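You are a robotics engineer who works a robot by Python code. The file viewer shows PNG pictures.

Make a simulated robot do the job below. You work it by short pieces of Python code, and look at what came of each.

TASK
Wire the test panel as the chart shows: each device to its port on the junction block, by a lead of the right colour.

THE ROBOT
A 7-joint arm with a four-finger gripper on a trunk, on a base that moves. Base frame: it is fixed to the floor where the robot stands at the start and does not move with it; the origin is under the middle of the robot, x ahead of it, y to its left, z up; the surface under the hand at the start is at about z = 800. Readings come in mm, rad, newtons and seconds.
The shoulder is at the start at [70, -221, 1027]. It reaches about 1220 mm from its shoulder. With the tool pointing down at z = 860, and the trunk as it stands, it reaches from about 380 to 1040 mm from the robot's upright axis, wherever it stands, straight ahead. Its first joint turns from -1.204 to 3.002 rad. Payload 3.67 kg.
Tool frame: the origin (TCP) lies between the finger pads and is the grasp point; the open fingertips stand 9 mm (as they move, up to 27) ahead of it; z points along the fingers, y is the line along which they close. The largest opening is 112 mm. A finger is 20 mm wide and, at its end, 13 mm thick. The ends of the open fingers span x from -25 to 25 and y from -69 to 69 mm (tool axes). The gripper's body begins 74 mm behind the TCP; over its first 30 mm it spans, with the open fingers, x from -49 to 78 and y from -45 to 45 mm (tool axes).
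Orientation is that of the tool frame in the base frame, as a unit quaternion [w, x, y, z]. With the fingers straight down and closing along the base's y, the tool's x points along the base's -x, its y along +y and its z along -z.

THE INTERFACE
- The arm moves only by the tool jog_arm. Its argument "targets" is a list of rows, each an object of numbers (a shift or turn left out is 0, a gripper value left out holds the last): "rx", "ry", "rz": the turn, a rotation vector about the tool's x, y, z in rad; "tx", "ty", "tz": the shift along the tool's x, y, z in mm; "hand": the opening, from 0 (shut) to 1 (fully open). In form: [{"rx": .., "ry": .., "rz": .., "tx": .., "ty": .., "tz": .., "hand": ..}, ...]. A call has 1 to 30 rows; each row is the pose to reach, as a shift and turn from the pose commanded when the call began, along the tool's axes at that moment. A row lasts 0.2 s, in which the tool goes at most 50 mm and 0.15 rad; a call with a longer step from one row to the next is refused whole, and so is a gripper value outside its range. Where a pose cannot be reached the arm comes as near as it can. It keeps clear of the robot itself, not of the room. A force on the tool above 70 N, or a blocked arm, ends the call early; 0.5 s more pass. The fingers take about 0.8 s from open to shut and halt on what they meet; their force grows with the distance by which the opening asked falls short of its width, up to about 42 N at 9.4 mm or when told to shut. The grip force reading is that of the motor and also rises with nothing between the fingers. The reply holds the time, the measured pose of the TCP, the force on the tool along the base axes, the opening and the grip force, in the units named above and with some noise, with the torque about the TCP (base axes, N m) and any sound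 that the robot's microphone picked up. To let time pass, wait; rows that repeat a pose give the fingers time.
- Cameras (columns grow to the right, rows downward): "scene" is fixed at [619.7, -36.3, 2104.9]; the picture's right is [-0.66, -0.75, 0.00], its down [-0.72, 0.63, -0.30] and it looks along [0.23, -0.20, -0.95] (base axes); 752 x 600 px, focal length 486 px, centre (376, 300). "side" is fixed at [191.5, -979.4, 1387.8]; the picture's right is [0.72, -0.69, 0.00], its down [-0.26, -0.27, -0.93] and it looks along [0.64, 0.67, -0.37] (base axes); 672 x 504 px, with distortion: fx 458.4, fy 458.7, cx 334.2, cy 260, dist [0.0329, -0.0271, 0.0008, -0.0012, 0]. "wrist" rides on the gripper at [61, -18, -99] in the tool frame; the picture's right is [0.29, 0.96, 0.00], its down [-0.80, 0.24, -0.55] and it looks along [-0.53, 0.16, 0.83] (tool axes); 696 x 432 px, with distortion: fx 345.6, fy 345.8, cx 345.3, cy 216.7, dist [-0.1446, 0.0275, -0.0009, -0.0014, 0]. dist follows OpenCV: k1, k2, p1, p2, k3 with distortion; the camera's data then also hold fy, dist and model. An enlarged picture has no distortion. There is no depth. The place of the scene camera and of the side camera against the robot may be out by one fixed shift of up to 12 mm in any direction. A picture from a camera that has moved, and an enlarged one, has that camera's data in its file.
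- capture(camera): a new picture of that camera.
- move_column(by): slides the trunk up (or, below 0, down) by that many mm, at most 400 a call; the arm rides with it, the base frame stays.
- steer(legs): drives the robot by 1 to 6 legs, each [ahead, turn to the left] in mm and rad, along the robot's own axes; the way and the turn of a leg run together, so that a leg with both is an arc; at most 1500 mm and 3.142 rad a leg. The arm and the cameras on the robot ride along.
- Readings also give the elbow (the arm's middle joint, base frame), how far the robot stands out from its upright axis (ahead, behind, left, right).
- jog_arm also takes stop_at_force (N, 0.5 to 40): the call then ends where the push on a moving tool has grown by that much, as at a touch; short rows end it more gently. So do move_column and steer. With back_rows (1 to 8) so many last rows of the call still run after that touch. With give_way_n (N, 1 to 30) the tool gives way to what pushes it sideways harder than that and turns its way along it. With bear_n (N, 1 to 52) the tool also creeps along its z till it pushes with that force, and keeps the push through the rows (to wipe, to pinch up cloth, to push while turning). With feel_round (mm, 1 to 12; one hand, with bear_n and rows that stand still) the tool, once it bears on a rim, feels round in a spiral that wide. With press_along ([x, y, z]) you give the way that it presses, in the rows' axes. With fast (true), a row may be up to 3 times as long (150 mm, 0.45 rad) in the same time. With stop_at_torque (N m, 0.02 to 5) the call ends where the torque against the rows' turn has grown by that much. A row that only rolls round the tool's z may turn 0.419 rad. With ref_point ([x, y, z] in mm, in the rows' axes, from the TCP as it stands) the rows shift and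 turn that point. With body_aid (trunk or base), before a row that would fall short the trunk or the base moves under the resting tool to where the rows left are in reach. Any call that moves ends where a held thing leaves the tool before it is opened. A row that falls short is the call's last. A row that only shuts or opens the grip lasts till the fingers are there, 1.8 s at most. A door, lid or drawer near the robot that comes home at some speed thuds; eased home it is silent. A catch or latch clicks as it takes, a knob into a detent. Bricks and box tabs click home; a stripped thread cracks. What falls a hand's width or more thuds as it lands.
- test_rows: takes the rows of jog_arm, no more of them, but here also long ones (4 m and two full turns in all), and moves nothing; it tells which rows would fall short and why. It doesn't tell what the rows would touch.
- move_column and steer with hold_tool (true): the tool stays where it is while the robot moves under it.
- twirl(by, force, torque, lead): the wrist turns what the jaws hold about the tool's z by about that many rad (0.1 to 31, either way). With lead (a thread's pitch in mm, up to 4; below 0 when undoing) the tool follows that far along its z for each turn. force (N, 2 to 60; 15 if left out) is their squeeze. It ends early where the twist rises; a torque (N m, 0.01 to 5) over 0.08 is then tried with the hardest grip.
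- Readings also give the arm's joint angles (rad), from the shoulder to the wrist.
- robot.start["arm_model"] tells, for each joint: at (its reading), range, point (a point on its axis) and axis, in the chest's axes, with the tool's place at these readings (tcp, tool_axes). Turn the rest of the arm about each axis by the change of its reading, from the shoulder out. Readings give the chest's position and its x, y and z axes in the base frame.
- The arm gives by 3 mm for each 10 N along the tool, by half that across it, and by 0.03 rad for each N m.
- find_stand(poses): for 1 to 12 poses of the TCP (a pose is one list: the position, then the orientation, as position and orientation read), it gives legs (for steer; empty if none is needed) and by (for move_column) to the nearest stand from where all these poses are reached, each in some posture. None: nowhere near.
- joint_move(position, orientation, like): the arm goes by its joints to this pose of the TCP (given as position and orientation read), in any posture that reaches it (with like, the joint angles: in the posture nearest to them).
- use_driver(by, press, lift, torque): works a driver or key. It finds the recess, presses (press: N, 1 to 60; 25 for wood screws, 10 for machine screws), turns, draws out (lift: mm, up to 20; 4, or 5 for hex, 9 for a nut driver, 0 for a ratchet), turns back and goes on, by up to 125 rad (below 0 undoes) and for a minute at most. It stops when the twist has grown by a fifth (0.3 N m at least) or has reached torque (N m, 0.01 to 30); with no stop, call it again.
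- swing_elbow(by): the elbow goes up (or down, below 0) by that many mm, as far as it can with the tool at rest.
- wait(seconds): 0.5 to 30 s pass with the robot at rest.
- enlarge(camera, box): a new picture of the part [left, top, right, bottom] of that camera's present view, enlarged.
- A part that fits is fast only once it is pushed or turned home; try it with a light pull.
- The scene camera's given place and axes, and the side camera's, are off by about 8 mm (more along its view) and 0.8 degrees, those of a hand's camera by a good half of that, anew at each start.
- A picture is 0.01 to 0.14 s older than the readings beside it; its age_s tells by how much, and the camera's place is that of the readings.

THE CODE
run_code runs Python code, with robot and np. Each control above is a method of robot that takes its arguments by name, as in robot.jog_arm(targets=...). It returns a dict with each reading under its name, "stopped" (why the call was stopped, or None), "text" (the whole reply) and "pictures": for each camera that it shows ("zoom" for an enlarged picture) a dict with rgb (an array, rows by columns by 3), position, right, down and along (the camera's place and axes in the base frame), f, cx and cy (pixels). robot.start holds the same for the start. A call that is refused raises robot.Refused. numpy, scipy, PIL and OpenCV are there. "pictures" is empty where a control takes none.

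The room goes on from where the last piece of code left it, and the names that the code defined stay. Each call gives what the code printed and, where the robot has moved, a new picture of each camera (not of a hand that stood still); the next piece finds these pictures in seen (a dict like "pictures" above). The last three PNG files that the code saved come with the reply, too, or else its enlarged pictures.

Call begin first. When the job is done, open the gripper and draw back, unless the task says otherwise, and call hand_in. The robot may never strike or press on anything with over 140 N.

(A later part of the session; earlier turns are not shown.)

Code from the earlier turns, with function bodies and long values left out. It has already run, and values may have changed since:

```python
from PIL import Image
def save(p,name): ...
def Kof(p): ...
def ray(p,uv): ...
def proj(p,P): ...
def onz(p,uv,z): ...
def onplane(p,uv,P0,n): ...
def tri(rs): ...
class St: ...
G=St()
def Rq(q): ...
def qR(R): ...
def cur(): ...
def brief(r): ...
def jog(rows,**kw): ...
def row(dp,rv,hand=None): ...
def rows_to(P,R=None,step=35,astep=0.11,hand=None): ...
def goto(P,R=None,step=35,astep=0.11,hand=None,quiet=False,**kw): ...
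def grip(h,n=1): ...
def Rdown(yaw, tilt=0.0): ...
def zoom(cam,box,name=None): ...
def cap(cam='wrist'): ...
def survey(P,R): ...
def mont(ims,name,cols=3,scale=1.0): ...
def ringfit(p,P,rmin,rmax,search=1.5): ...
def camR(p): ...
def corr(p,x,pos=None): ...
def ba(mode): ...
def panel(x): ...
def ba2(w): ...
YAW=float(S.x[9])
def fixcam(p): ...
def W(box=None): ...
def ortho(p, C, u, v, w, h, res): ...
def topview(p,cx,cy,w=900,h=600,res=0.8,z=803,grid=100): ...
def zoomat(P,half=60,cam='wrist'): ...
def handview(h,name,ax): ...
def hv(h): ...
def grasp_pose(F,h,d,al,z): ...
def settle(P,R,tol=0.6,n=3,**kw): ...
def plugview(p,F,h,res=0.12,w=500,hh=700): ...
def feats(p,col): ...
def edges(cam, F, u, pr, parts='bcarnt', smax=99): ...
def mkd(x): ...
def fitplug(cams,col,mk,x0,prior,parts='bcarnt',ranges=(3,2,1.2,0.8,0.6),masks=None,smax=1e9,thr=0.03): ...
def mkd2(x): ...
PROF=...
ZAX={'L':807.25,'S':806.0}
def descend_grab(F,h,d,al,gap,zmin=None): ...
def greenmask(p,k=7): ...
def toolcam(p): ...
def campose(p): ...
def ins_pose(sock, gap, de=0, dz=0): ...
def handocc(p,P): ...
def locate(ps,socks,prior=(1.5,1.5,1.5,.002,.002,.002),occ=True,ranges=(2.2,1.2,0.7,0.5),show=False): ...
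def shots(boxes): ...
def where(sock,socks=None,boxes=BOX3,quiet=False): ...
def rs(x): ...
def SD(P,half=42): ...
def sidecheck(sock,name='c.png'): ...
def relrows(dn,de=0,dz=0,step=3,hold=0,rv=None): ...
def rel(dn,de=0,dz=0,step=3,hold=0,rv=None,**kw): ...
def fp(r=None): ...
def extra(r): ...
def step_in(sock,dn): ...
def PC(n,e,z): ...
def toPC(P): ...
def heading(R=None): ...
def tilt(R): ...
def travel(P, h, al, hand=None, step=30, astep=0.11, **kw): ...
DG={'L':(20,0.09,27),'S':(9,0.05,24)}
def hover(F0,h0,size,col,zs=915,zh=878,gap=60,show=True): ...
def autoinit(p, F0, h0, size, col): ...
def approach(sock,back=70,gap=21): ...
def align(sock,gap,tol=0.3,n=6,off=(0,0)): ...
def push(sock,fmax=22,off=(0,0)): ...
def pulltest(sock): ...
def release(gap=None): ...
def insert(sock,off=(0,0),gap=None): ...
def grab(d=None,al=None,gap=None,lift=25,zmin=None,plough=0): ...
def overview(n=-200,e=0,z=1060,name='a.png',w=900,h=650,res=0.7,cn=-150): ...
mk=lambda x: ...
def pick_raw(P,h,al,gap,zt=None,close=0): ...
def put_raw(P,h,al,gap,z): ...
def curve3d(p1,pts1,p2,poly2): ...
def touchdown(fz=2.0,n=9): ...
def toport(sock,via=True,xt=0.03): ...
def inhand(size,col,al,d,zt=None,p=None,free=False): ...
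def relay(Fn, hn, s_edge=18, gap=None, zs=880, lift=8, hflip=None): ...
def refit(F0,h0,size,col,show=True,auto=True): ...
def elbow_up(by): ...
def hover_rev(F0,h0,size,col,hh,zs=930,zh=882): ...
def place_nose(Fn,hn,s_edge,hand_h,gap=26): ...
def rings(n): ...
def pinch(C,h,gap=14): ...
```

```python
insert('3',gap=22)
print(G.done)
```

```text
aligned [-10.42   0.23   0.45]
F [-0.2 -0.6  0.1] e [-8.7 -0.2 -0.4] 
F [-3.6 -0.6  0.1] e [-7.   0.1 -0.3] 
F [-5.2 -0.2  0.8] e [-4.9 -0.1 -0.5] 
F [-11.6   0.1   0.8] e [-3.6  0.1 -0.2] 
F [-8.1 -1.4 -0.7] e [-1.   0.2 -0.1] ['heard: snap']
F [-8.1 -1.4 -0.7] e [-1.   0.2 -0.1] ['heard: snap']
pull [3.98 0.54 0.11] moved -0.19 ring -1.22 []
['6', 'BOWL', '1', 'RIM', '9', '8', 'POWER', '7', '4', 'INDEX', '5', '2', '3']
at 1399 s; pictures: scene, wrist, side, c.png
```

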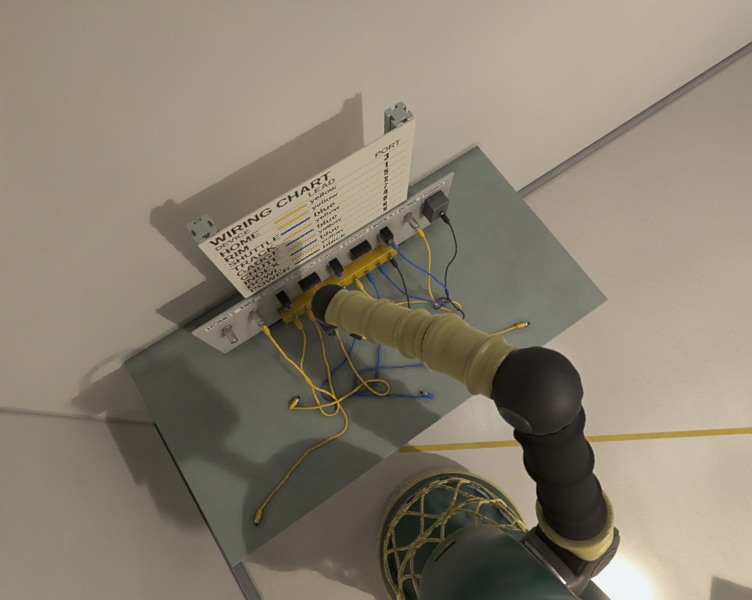

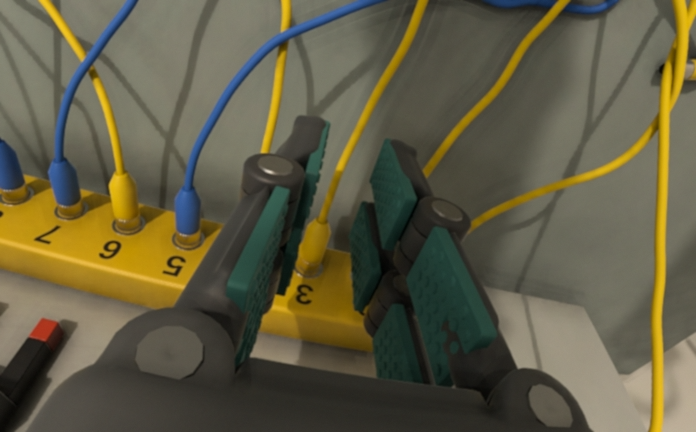

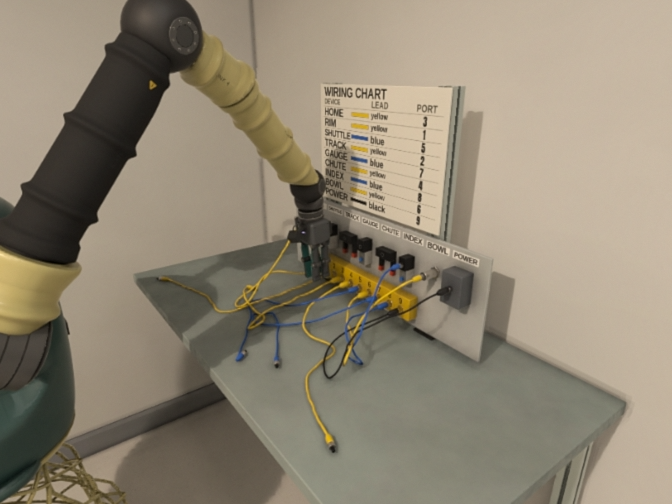

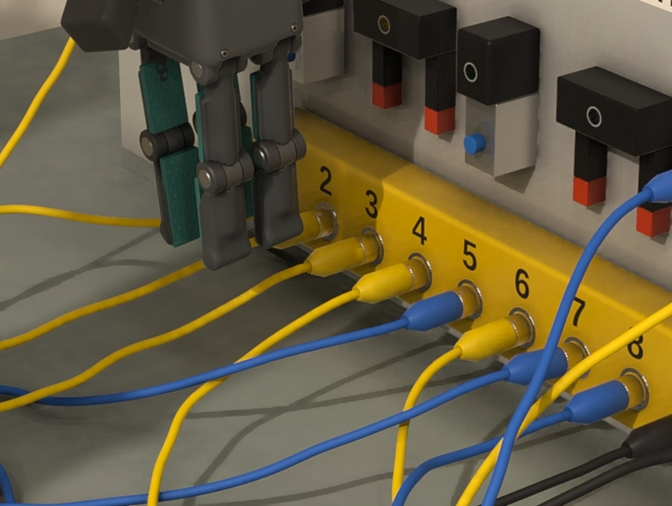

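```python
travel(PC(-150,76,1060),YAW,0.05,step=15,stop_at_force=8)
```

```text
at 1405 s; pictures: scene, wrist, side
```

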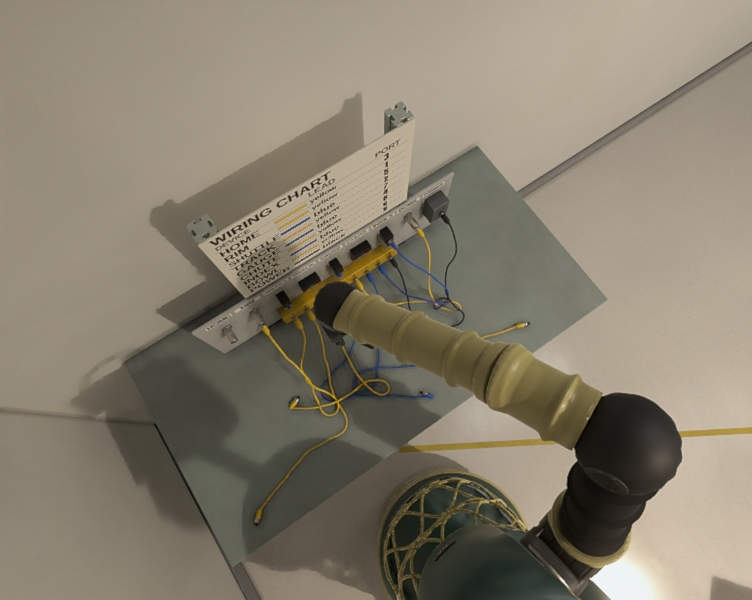

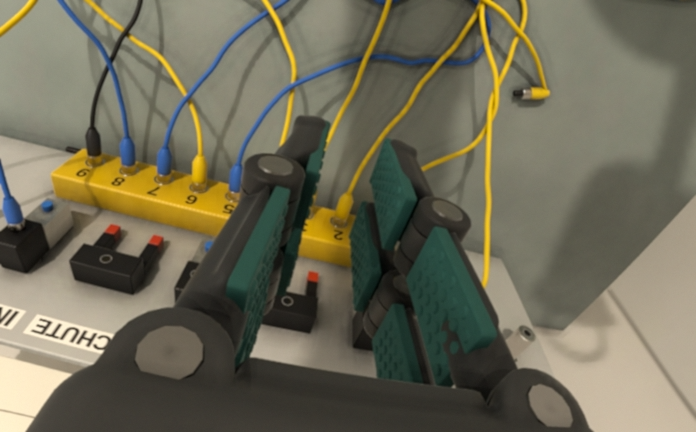

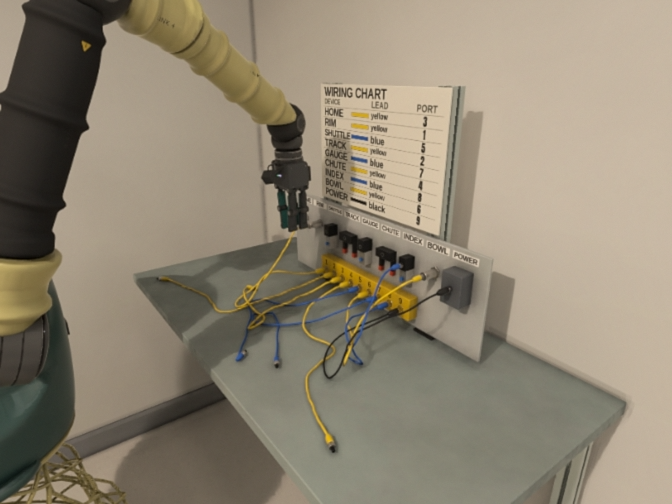

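```python
p=overview(-240,120,1080,name='a.png',cn=-200)
save(p,'b.png')
print(G.last['joint angles'],G.last['elbow'] if 'elbow' in G.last else G.last.keys())
```

```text
[2.817, 0.087, 0.344, 1.822, -0.086, -1.272, 0.478] [430.3, -256.4, 1499.2]
at 1407 s; pictures: scene, wrist, side, a.png, b.png
```

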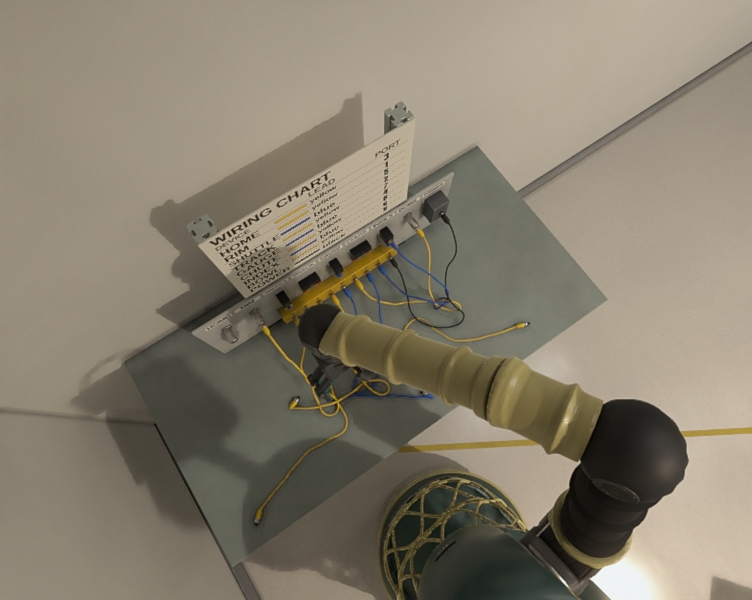

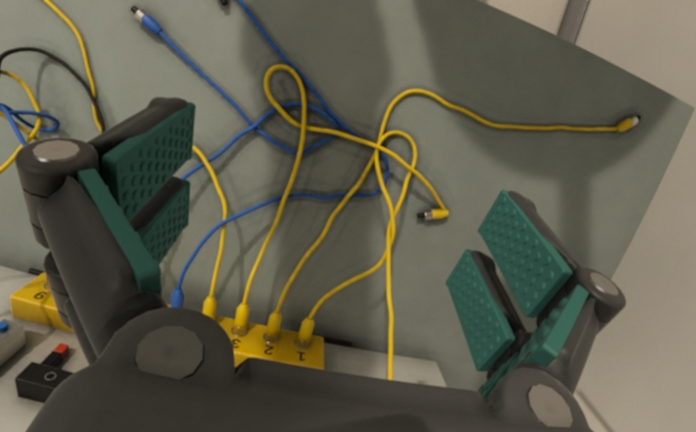

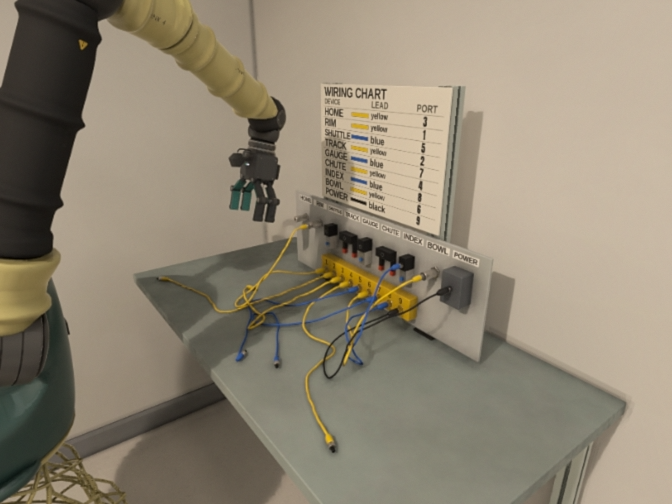

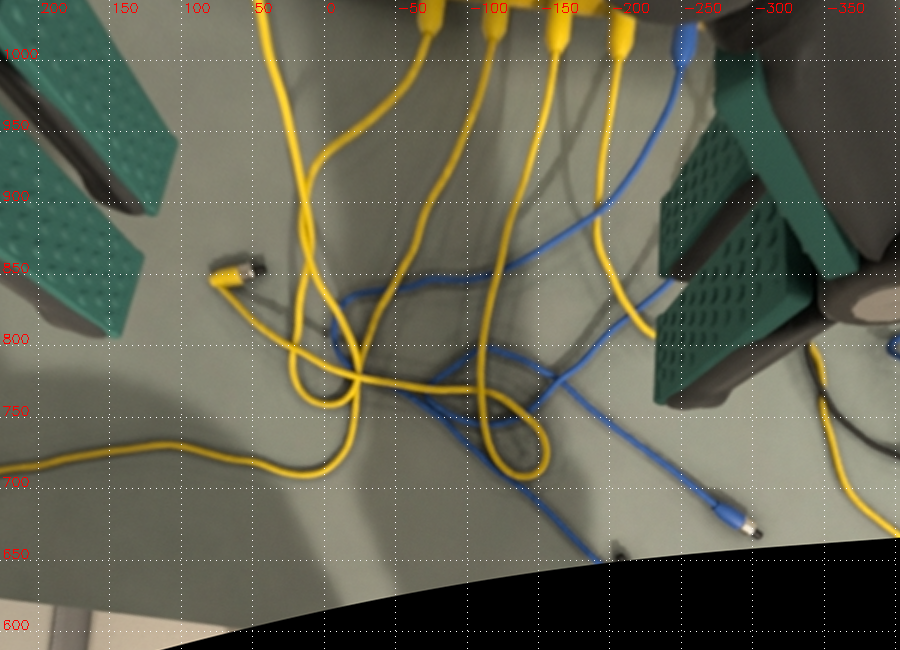

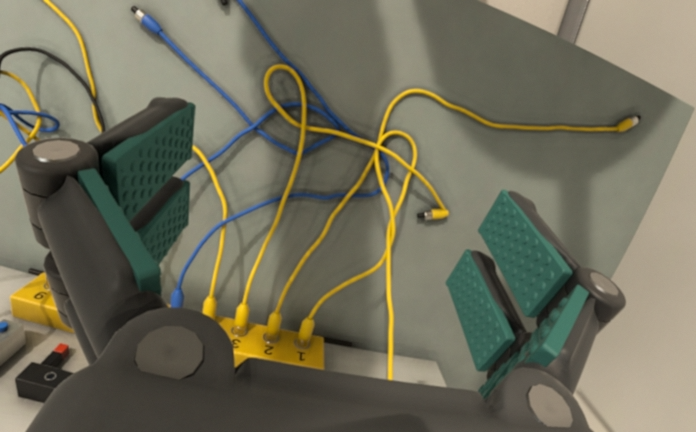

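```python
save(W([240,50,480,250]),'a.png')
save(SD(np.array([780,-40,830]),110),'b.png')
p=robot.enlarge(camera='scene',box=[270,340,420,450])['pictures']['zoom']; save(p,'c.png')
```

```text
at 1407 s; pictures: a.png, b.png, c.png
```

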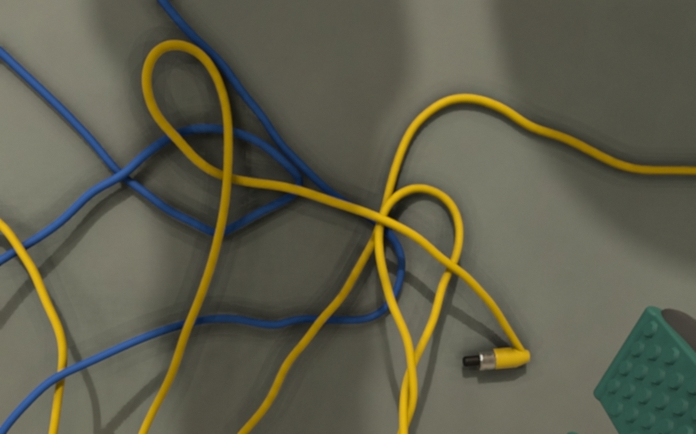

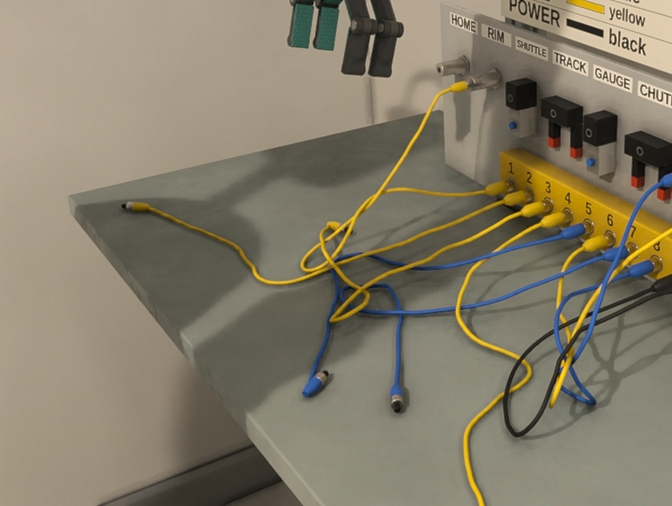

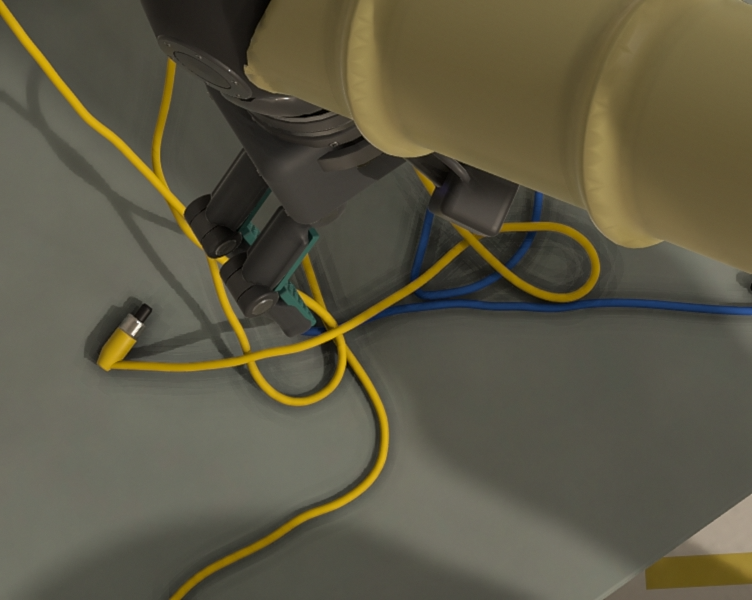

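```python
travel(np.array([800,40,1060]),0.9,0,hand=40/112)
travel(np.array([812,45,915]),0.9,0,step=15,stop_at_force=8)
G.last=robot.wait(seconds=0.6)
p=W(); Image.fromarray(topview(p,830,50,600,500,0.3,z=812,grid=20)).save('a.png')
save(SD(np.array([830,50,820]),60),'b.png')
```

```text
(p1, pts1, p2, poly2)
at 1416 s; pictures: scene, wrist, side, a.png, b.png
```

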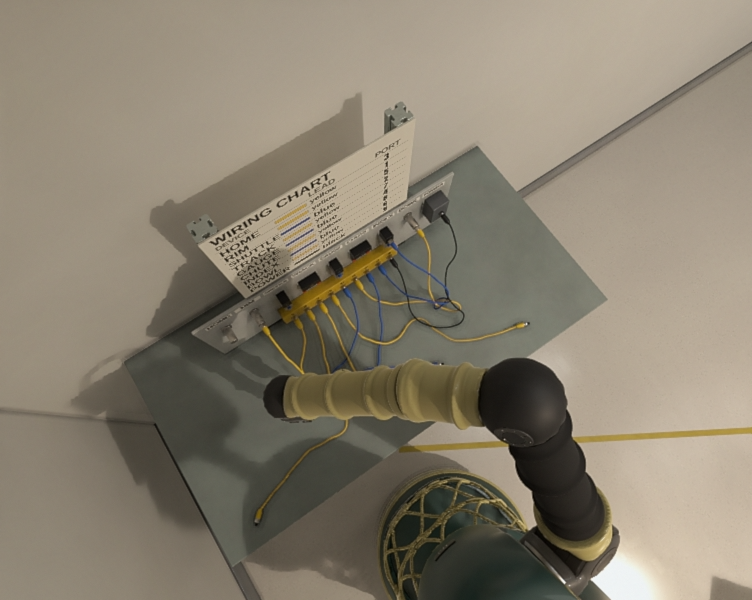

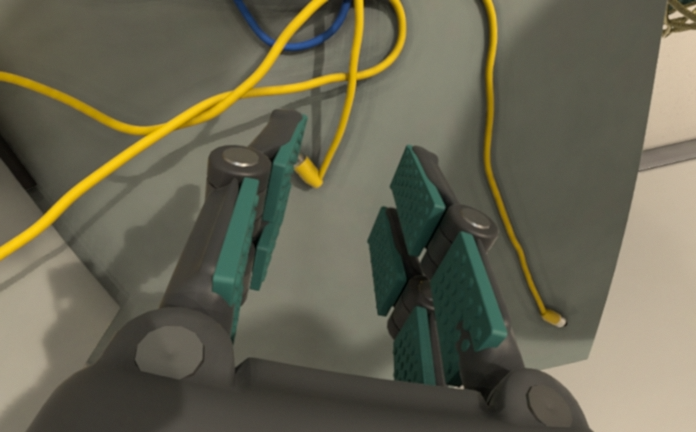

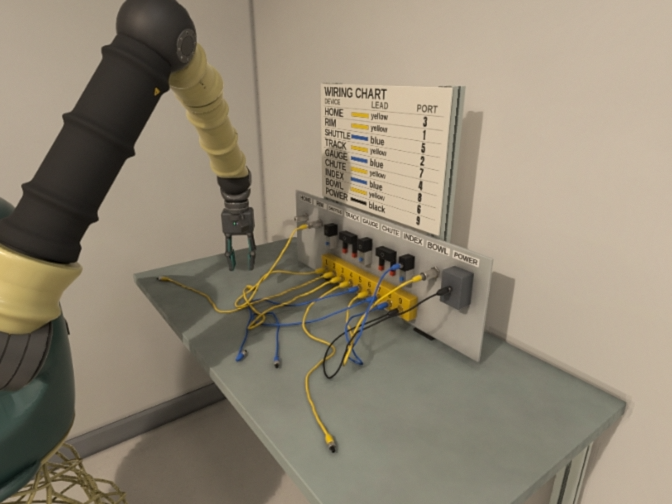

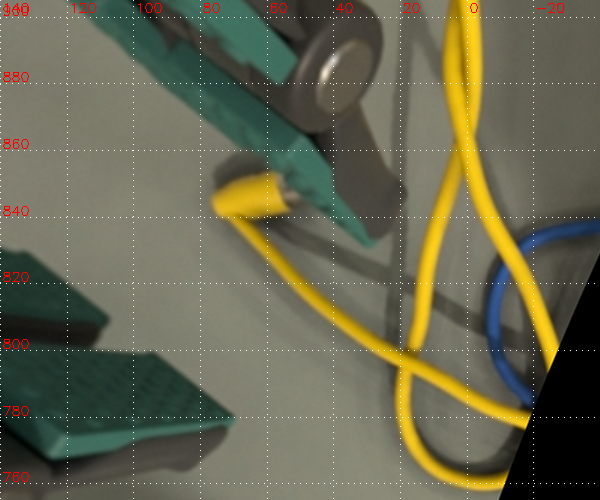

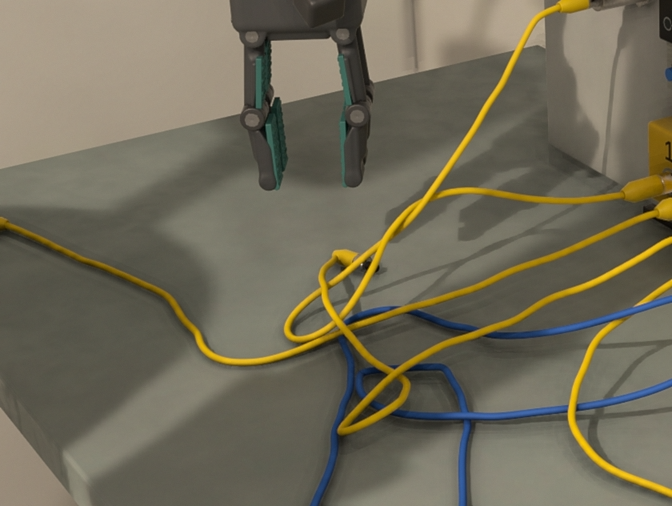

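```python
p1=W(); p2=SD(np.array([830,50,820]),60)
o=curve3d(p1,[(320,178),(335,150),(346,120),(351,90),(355,50),(359,10)],p2,[(335,257),(324,268),(321,282),(324,298),(332,315),(350,336),(375,360)])
Image.fromarray(topview(p1,830,50,600,500,0.3,z=820,grid=20)).save('a.png')
```

```text
(320, 178) [842.  74. 806.] [0.02, 0.02]
(335, 150) [830.  69. 777.] [0.03, 0.03]
(346, 120) [810.  41. 810.] [0.35, 0.35]
(351, 90) [800.  23. 820.] [0.13, 0.13]
(355, 50) [789.   2. 838.] [0.01, 0.01]
(359, 10) [781. -15. 850.] [0.03, 0.03]
at 1416 s; pictures: a.png
```

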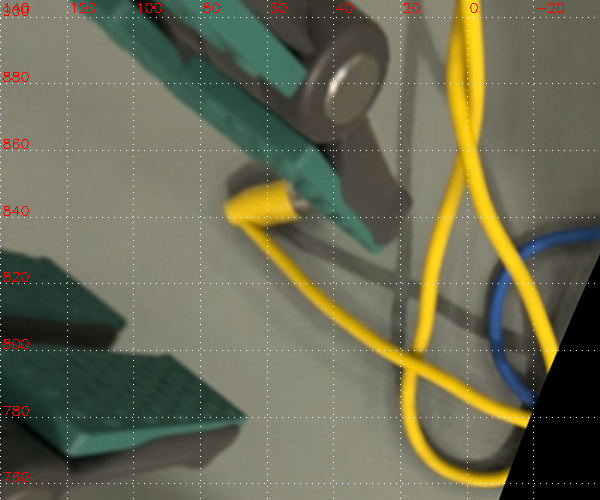

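```python
travel(np.array([830,80,960]),0.9,0,step=15)
travel(np.array([845,70,960]),-1.35,0,hand=55/112,stop_at_force=8)
travel(np.array([846,62,885]),-1.35,0,step=15,stop_at_force=8)
G.last=robot.wait(seconds=0.6)
refit(np.array([849,45,ZAX['S']]),-1.35,'S','y')
print(PROF['S'],DG)
Image.fromarray(topview(W(),840,40,600,500,0.3,z=807,grid=20)).save('a.png')
```

```text
plug [852.61  47.11 806.  ] heading -1.36 (43, 62, 0.113) J [2.58, -0.215, 0.382, 1.787, -0.044, -0.759, 1.815]
{'nose': 8.75, 'rn': 3.02, 'ring': 9.45, 'rr': 6.0, 'r': 5.85, 'body': 22.0, 'end': 30, 're': 3.45} {'L': (20, 0.09, 27), 'S': (9, 0.05, 24)}
at 1427 s; pictures: scene, wrist, side, c.png, a.png
```

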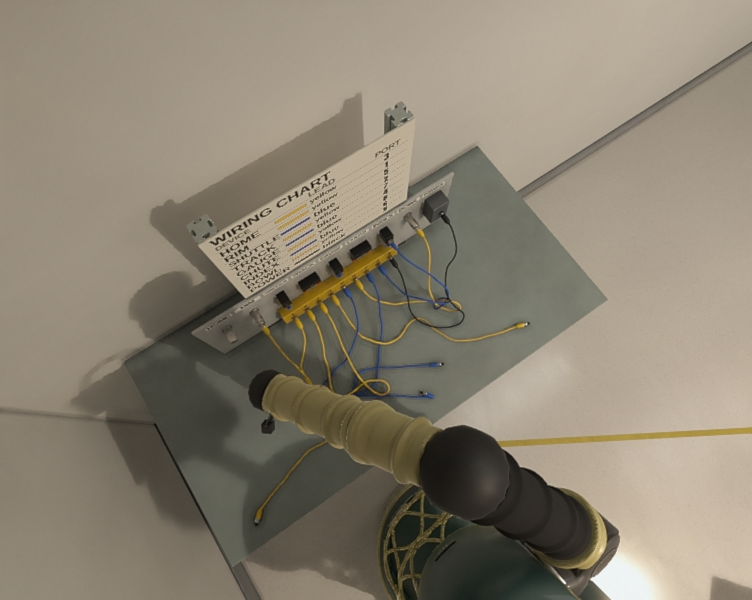

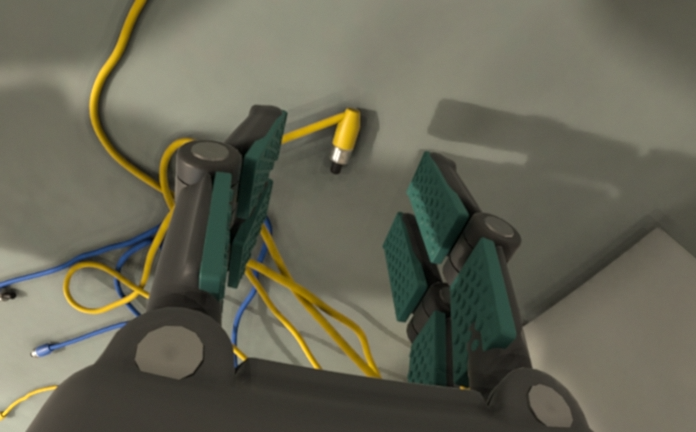

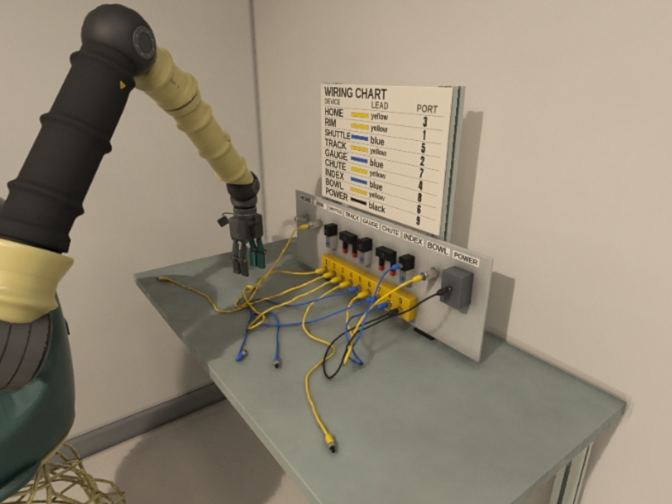

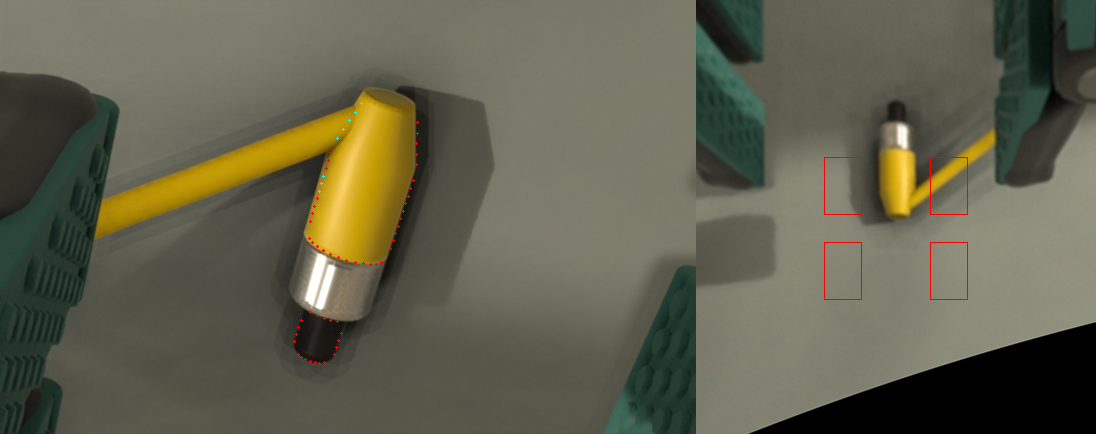

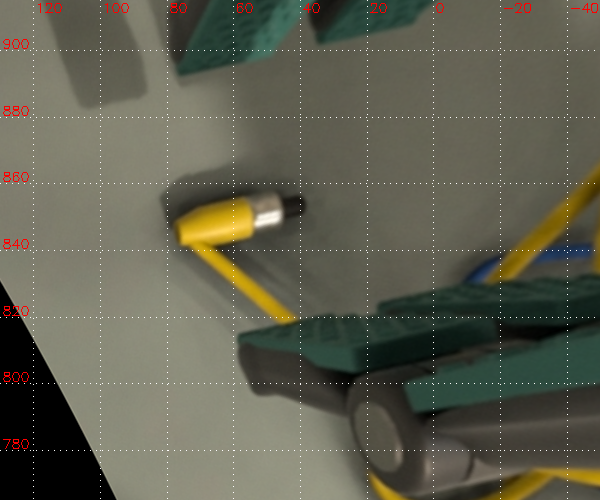

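```python
F,h,_,_=G.plug
al=-0.12
P,_=grasp_pose(F,h+np.pi,-8.5,-al,0); print(P)
travel(np.r_[P[:2],885],h,al,hand=19/112,step=10,stop_at_force=7)
pick_raw(P,h,al,19)
travel(cur()[0]+[0,0,12],h,al,step=6,stop_at_force=7)
G.last=robot.wait(seconds=0.5); print(G.last['finger_gap'])
save(SD(cur()[0]+[0,0,-20],50),'b.png')
```

```text
[856.62  28.34   0.  ]
pick [ 0.78 -0.24  2.1 ] [-0.35 -0.72  4.26] gap 0.0 34.3
t 1435.8 pos [856.2, 27.5, 837.7] q [-0.049, 0.627, 0.776, 0.036] F [-0.2, -0.1, 1.0] gap 0.0 gf 34.4 stop stopped in row 2: the held thing left the tool; the commanded pose is now the measured one
['stopped in row 2: the held thing left the tool; the commanded pose is now the measured one'] [2.48, -0.101, 0.367, 1.82, -0.044, -0.658, 1.742]
Traceback (most recent call last):
  File "code102", line 6, in <module>
    travel(cur()[0]+[0,0,12],h,al,step=6,stop_at_force=7)
    ~~~~~~^^^^^^^^^^^^^^^^^^^^^^^^^^^^^^^^^^^^^^^^^^^^^^^
  File "code30", line 19, in travel
    if r['stopped'] or any('reach' in l for l in extra(r)): raise Exception('travel stopped')
                                                            ^^^^^^^^^^^^^^^^^^^^^^^^^^^^^^^^^
Exception: travel stopped
at 1436 s; pictures: scene, wrist, side
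```

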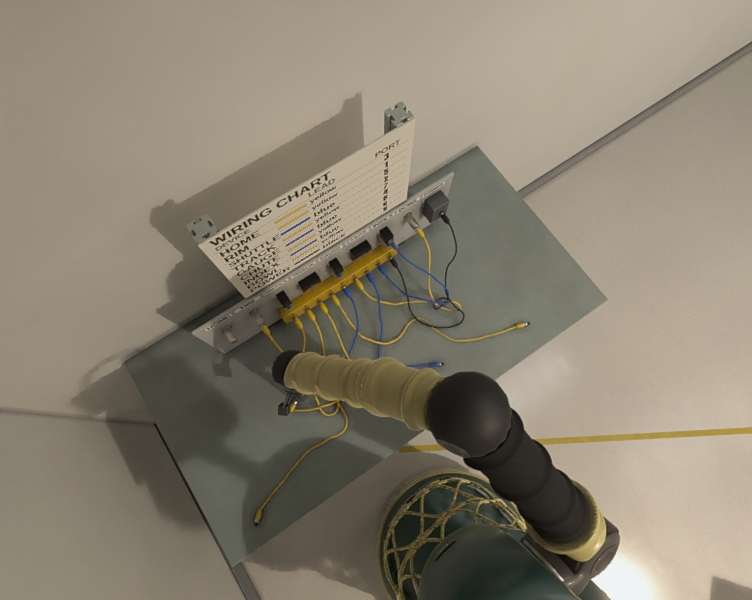

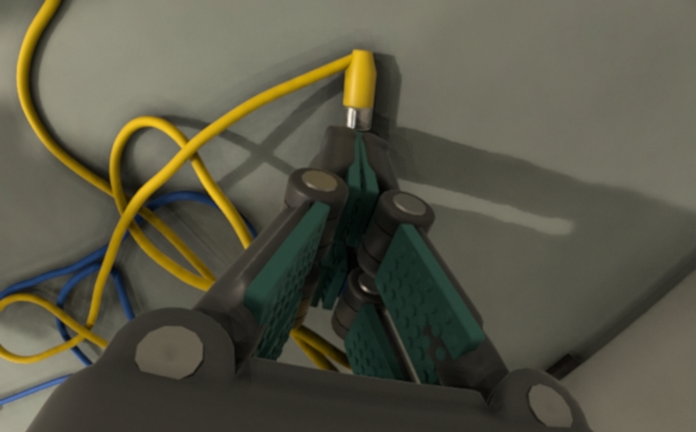

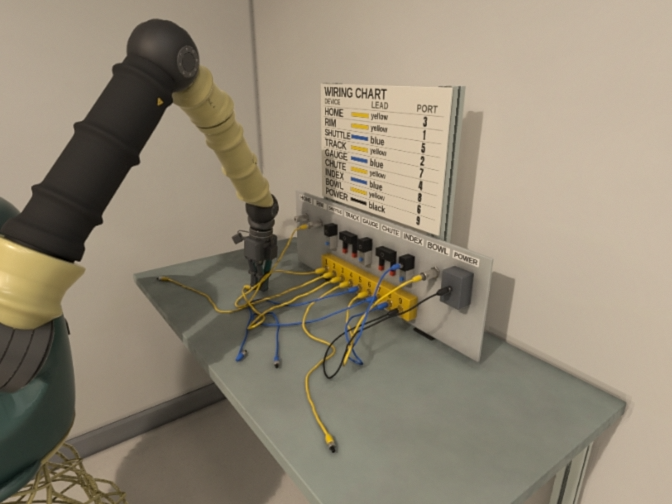

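```python
travel(np.r_[cur()[0][:2],885],h,0,step=10)
travel(np.array([848,62,885]),h,0,hand=55/112,step=15,stop_at_force=8)
G.last=robot.wait(seconds=0.6)
refit(F,h,'S','y')
Image.fromarray(topview(W(),840,40,600,500,0.3,z=807,grid=20)).save('a.png')
```

```text
plug [851.8   54.43 806.  ] heading -1.164 (43, 62, 0.103) J [2.574, -0.22, 0.379, 1.78, -0.045, -0.764, 1.826]
at 1440 s; pictures: scene, wrist, side, c.png, a.png
```

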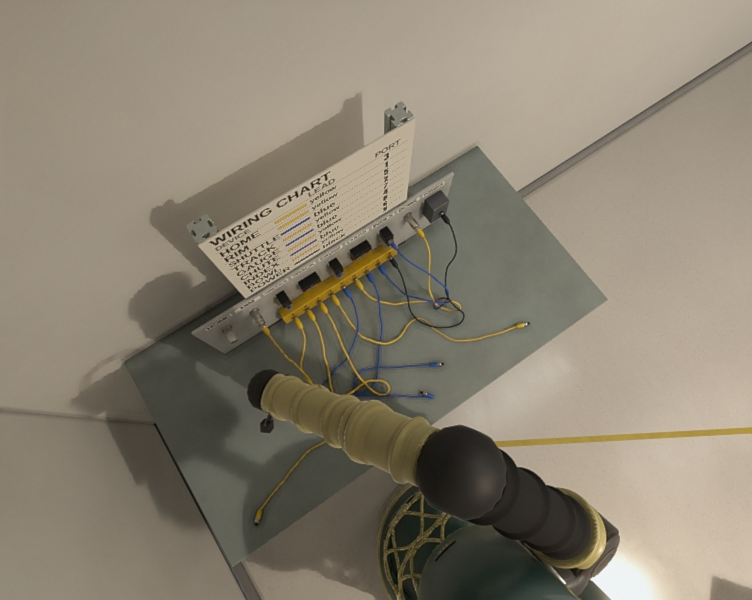

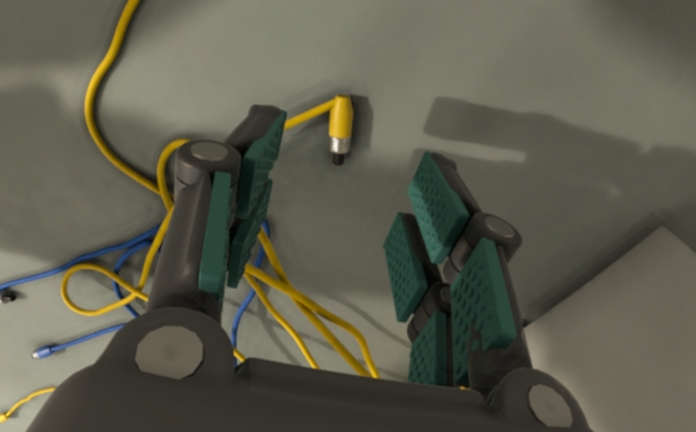

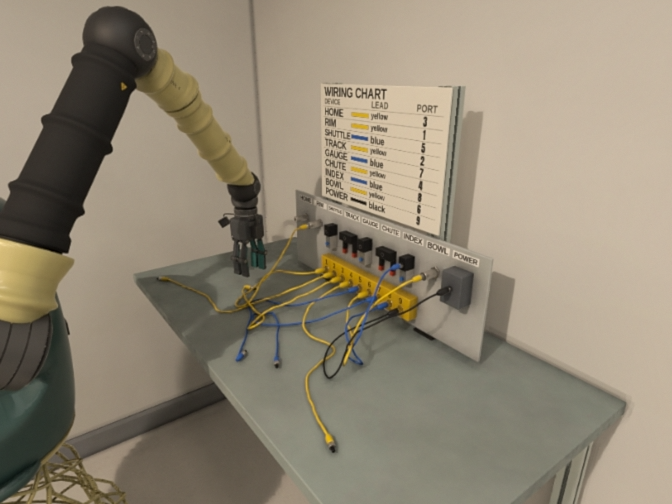

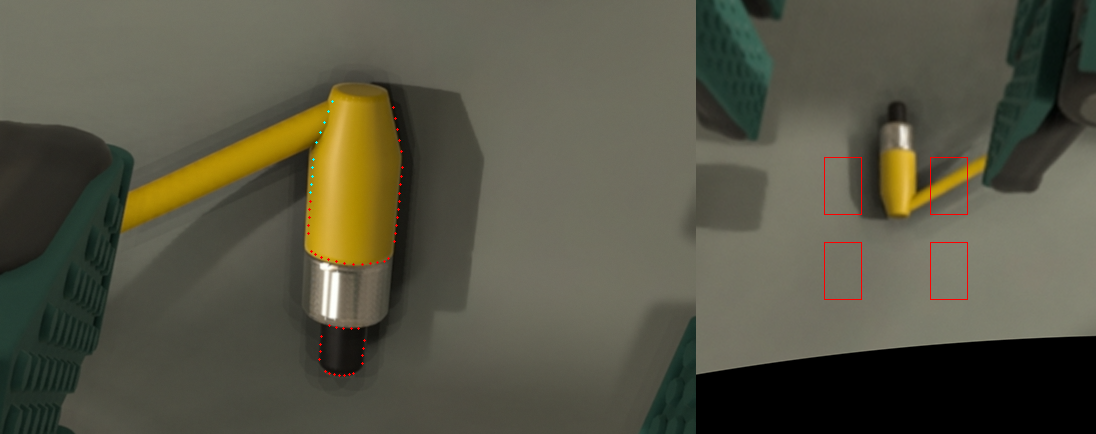

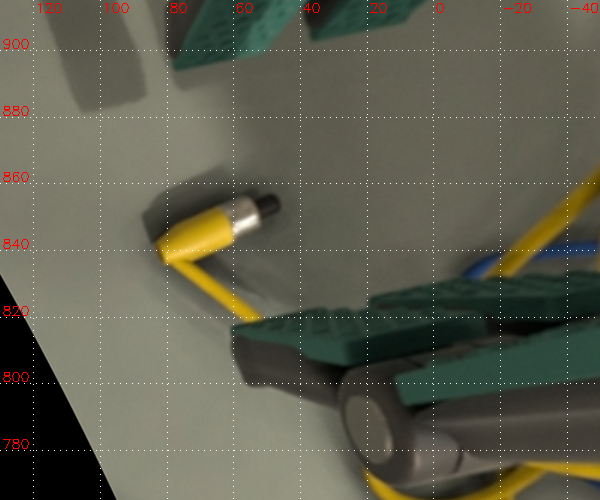

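```python
F,h,_,_=G.plug
al=-0.03
P,_=grasp_pose(F,h+np.pi,-13,-al,0); print(P)
travel(np.r_[P[:2],885],h,al,hand=19/112,step=10,stop_at_force=7); grip(19/112)
Q=np.r_[P[:2],843]; travel(Q,h,al,step=10,stop_at_force=7); settle(Q,Rdown(h,al),n=2)
Q[2]=831; travel(Q,h,al,step=4,stop_at_force=7); touchdown(3)
G.last=robot.wait(seconds=0.5); print(cur()[0]-Q,fp())
save(W([230,30,480,230]),'a.png'); save(SD(cur()[0]+[0,0,-20],50),'b.png')
```

```text
[856.83  42.76   0.  ]
touch [856.7, 44.9, 827.0] [ 1.27 -1.66  5.51]
[-0.13  2.14 -4.  ] [ 1.76 -1.79  5.52]
at 1450 s; pictures: scene, wrist, side, a.png, b.png
```

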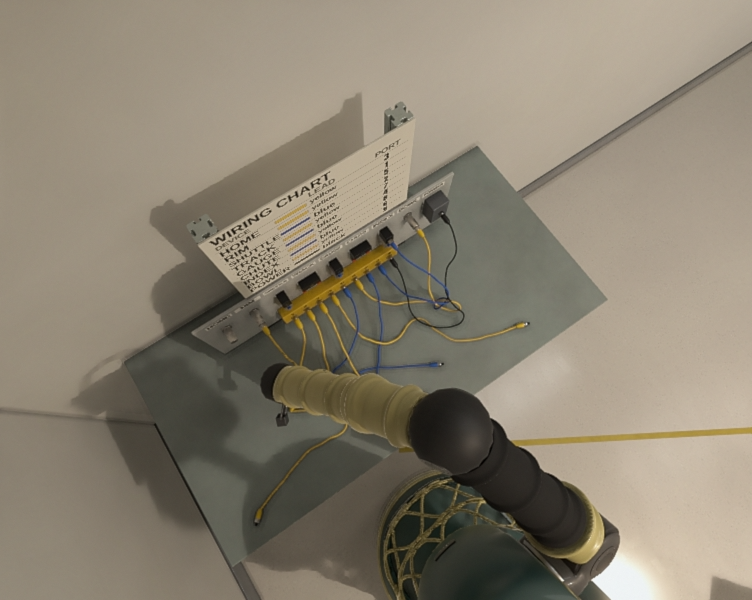

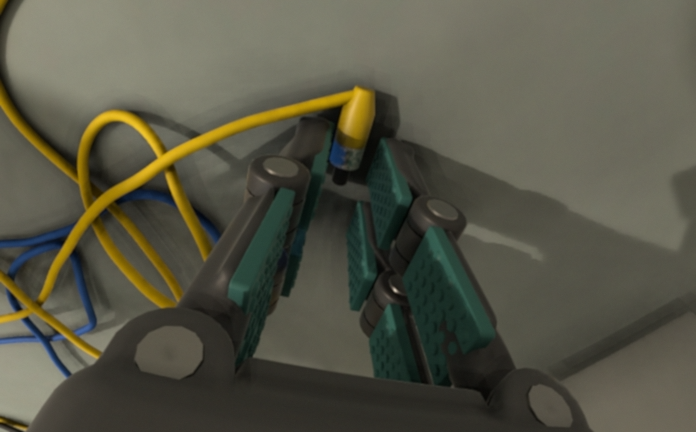

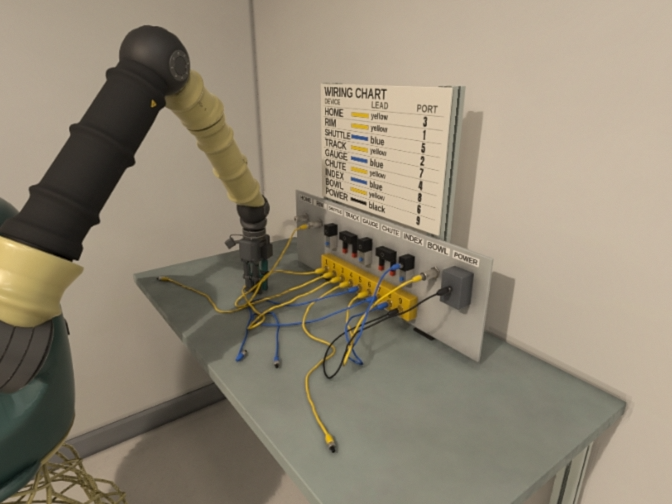

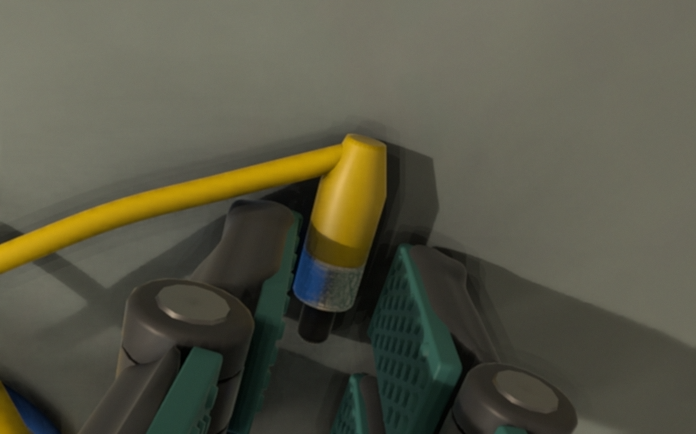

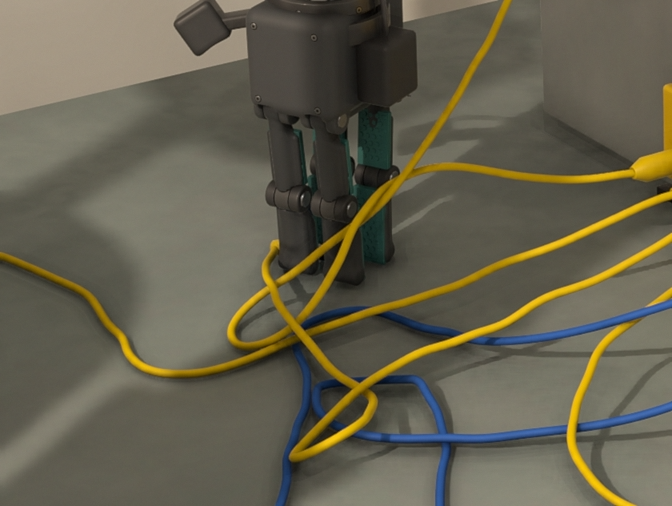

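```python
rel(0,0,0.8,step=1,hold=1)
r=grip(0,2); print(r['finger_gap'])
assert r['finger_gap']>7
travel(cur()[0]+[0,0,14],h,al,step=6,stop_at_force=7)
tail0=F-hv(h)*30
hn=0.95; tail1=np.array([858,105,0])
for t in np.linspace(0,1,6)[1:]:
    hh=h+(hn-h)*t; T=tail0+(tail1-tail0)*t
    travel(np.r_[(T+hv(hh)*(30+12))[:2],842],hh,al,step=12,astep=0.1)
print(G.last['finger_gap'],fp())
G.last=robot.wait(seconds=0.5)
```

```text
11.6
11.6 [-0.09 -0.11 -1.4 ]
at 1460 s; pictures: scene, wrist, side
```

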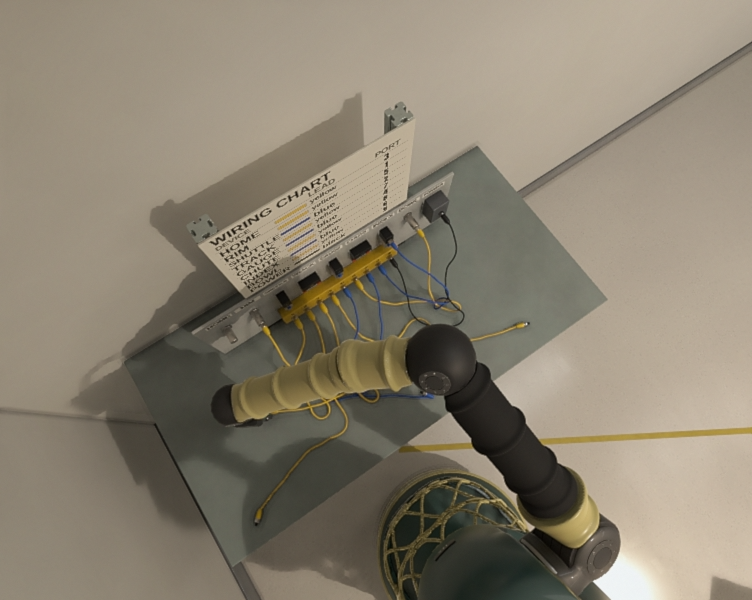

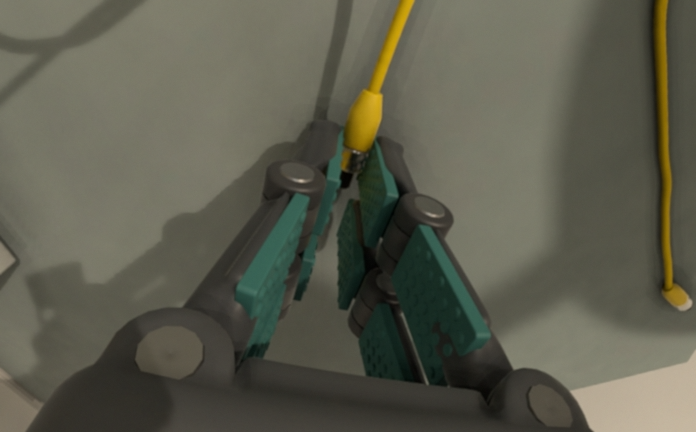

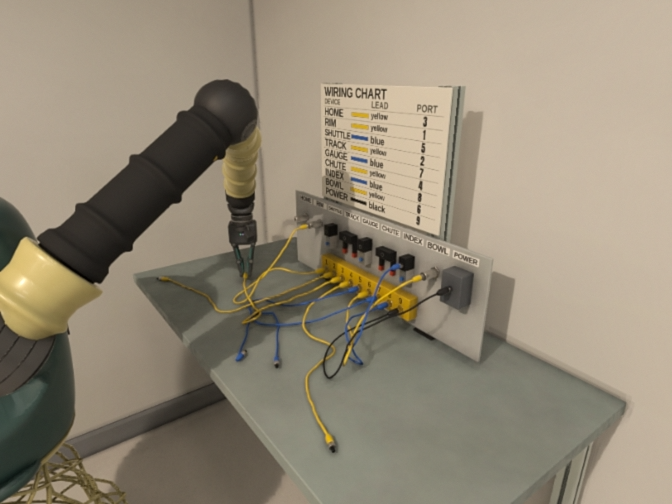

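```python
put_raw(cur()[0],hn,al,22,828.8)
Fn=tail1+hv(hn)*30
hover(Fn,hn,'S','y')
```

```text
[ 0.01  0.05 -0.09]
plug [870.56 130.02 806.  ] heading 0.934 (45, 62, 0.116) J [2.309, 0.112, 0.799, 1.749, -0.798, -0.916, 0.129]
at 1467 s; pictures: scene, wrist, side, c.png
```

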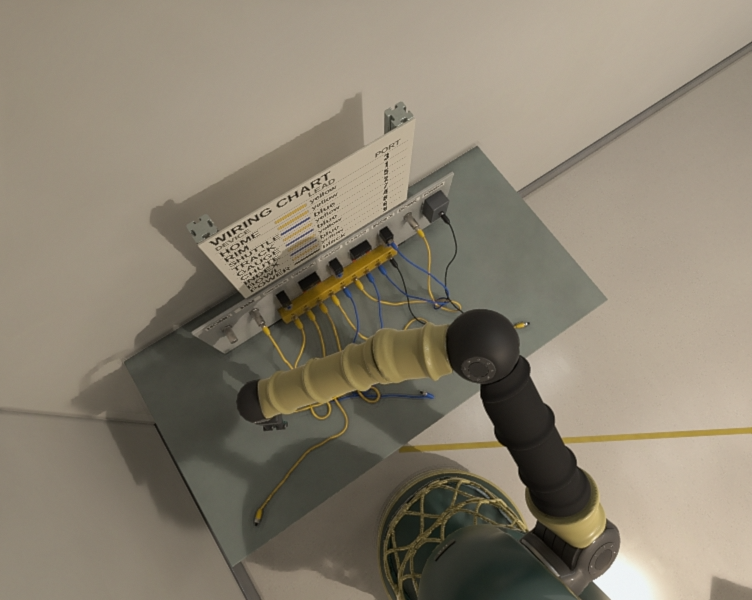

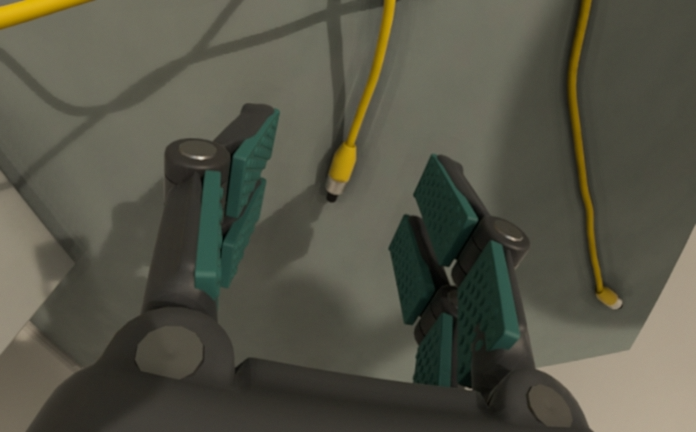

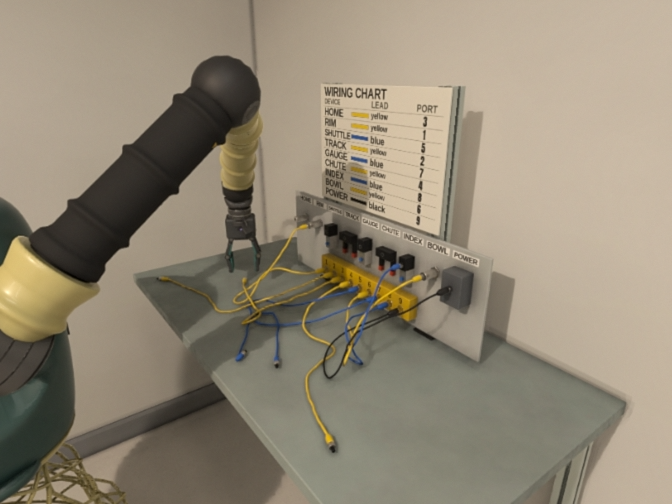

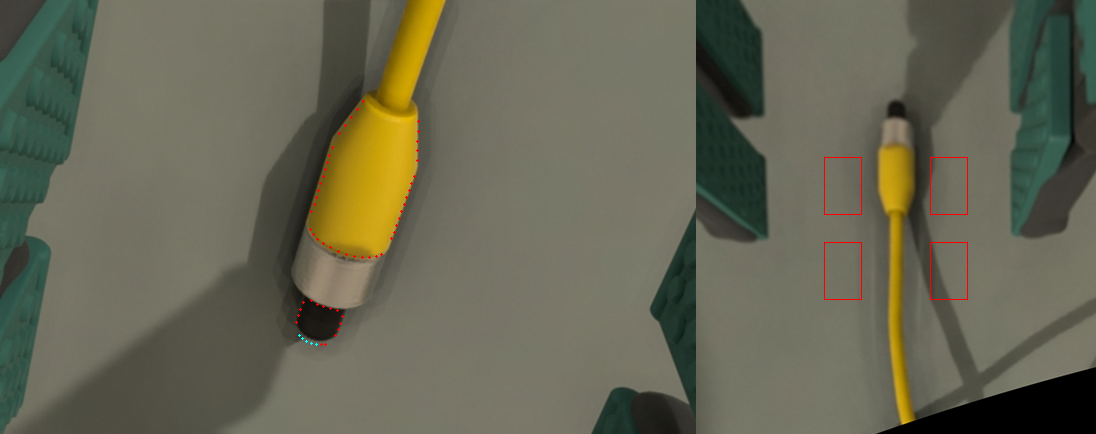

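```python
ok=grab(); print(ok,G.Ft,G.ut)
```

```text
touch [-0.05 -0.94 -0.32] [-1.2   0.49  2.9 ]
gap 11.6 41.4 []
inhand d 8.2 y 0.06 (27, 62, 0.117) F [-33.2    0.06  23.65]
True [-33.2    0.06  23.65] [-1.   -0.01  0.05]
at 1477 s; pictures: scene, wrist, side, a.png
```

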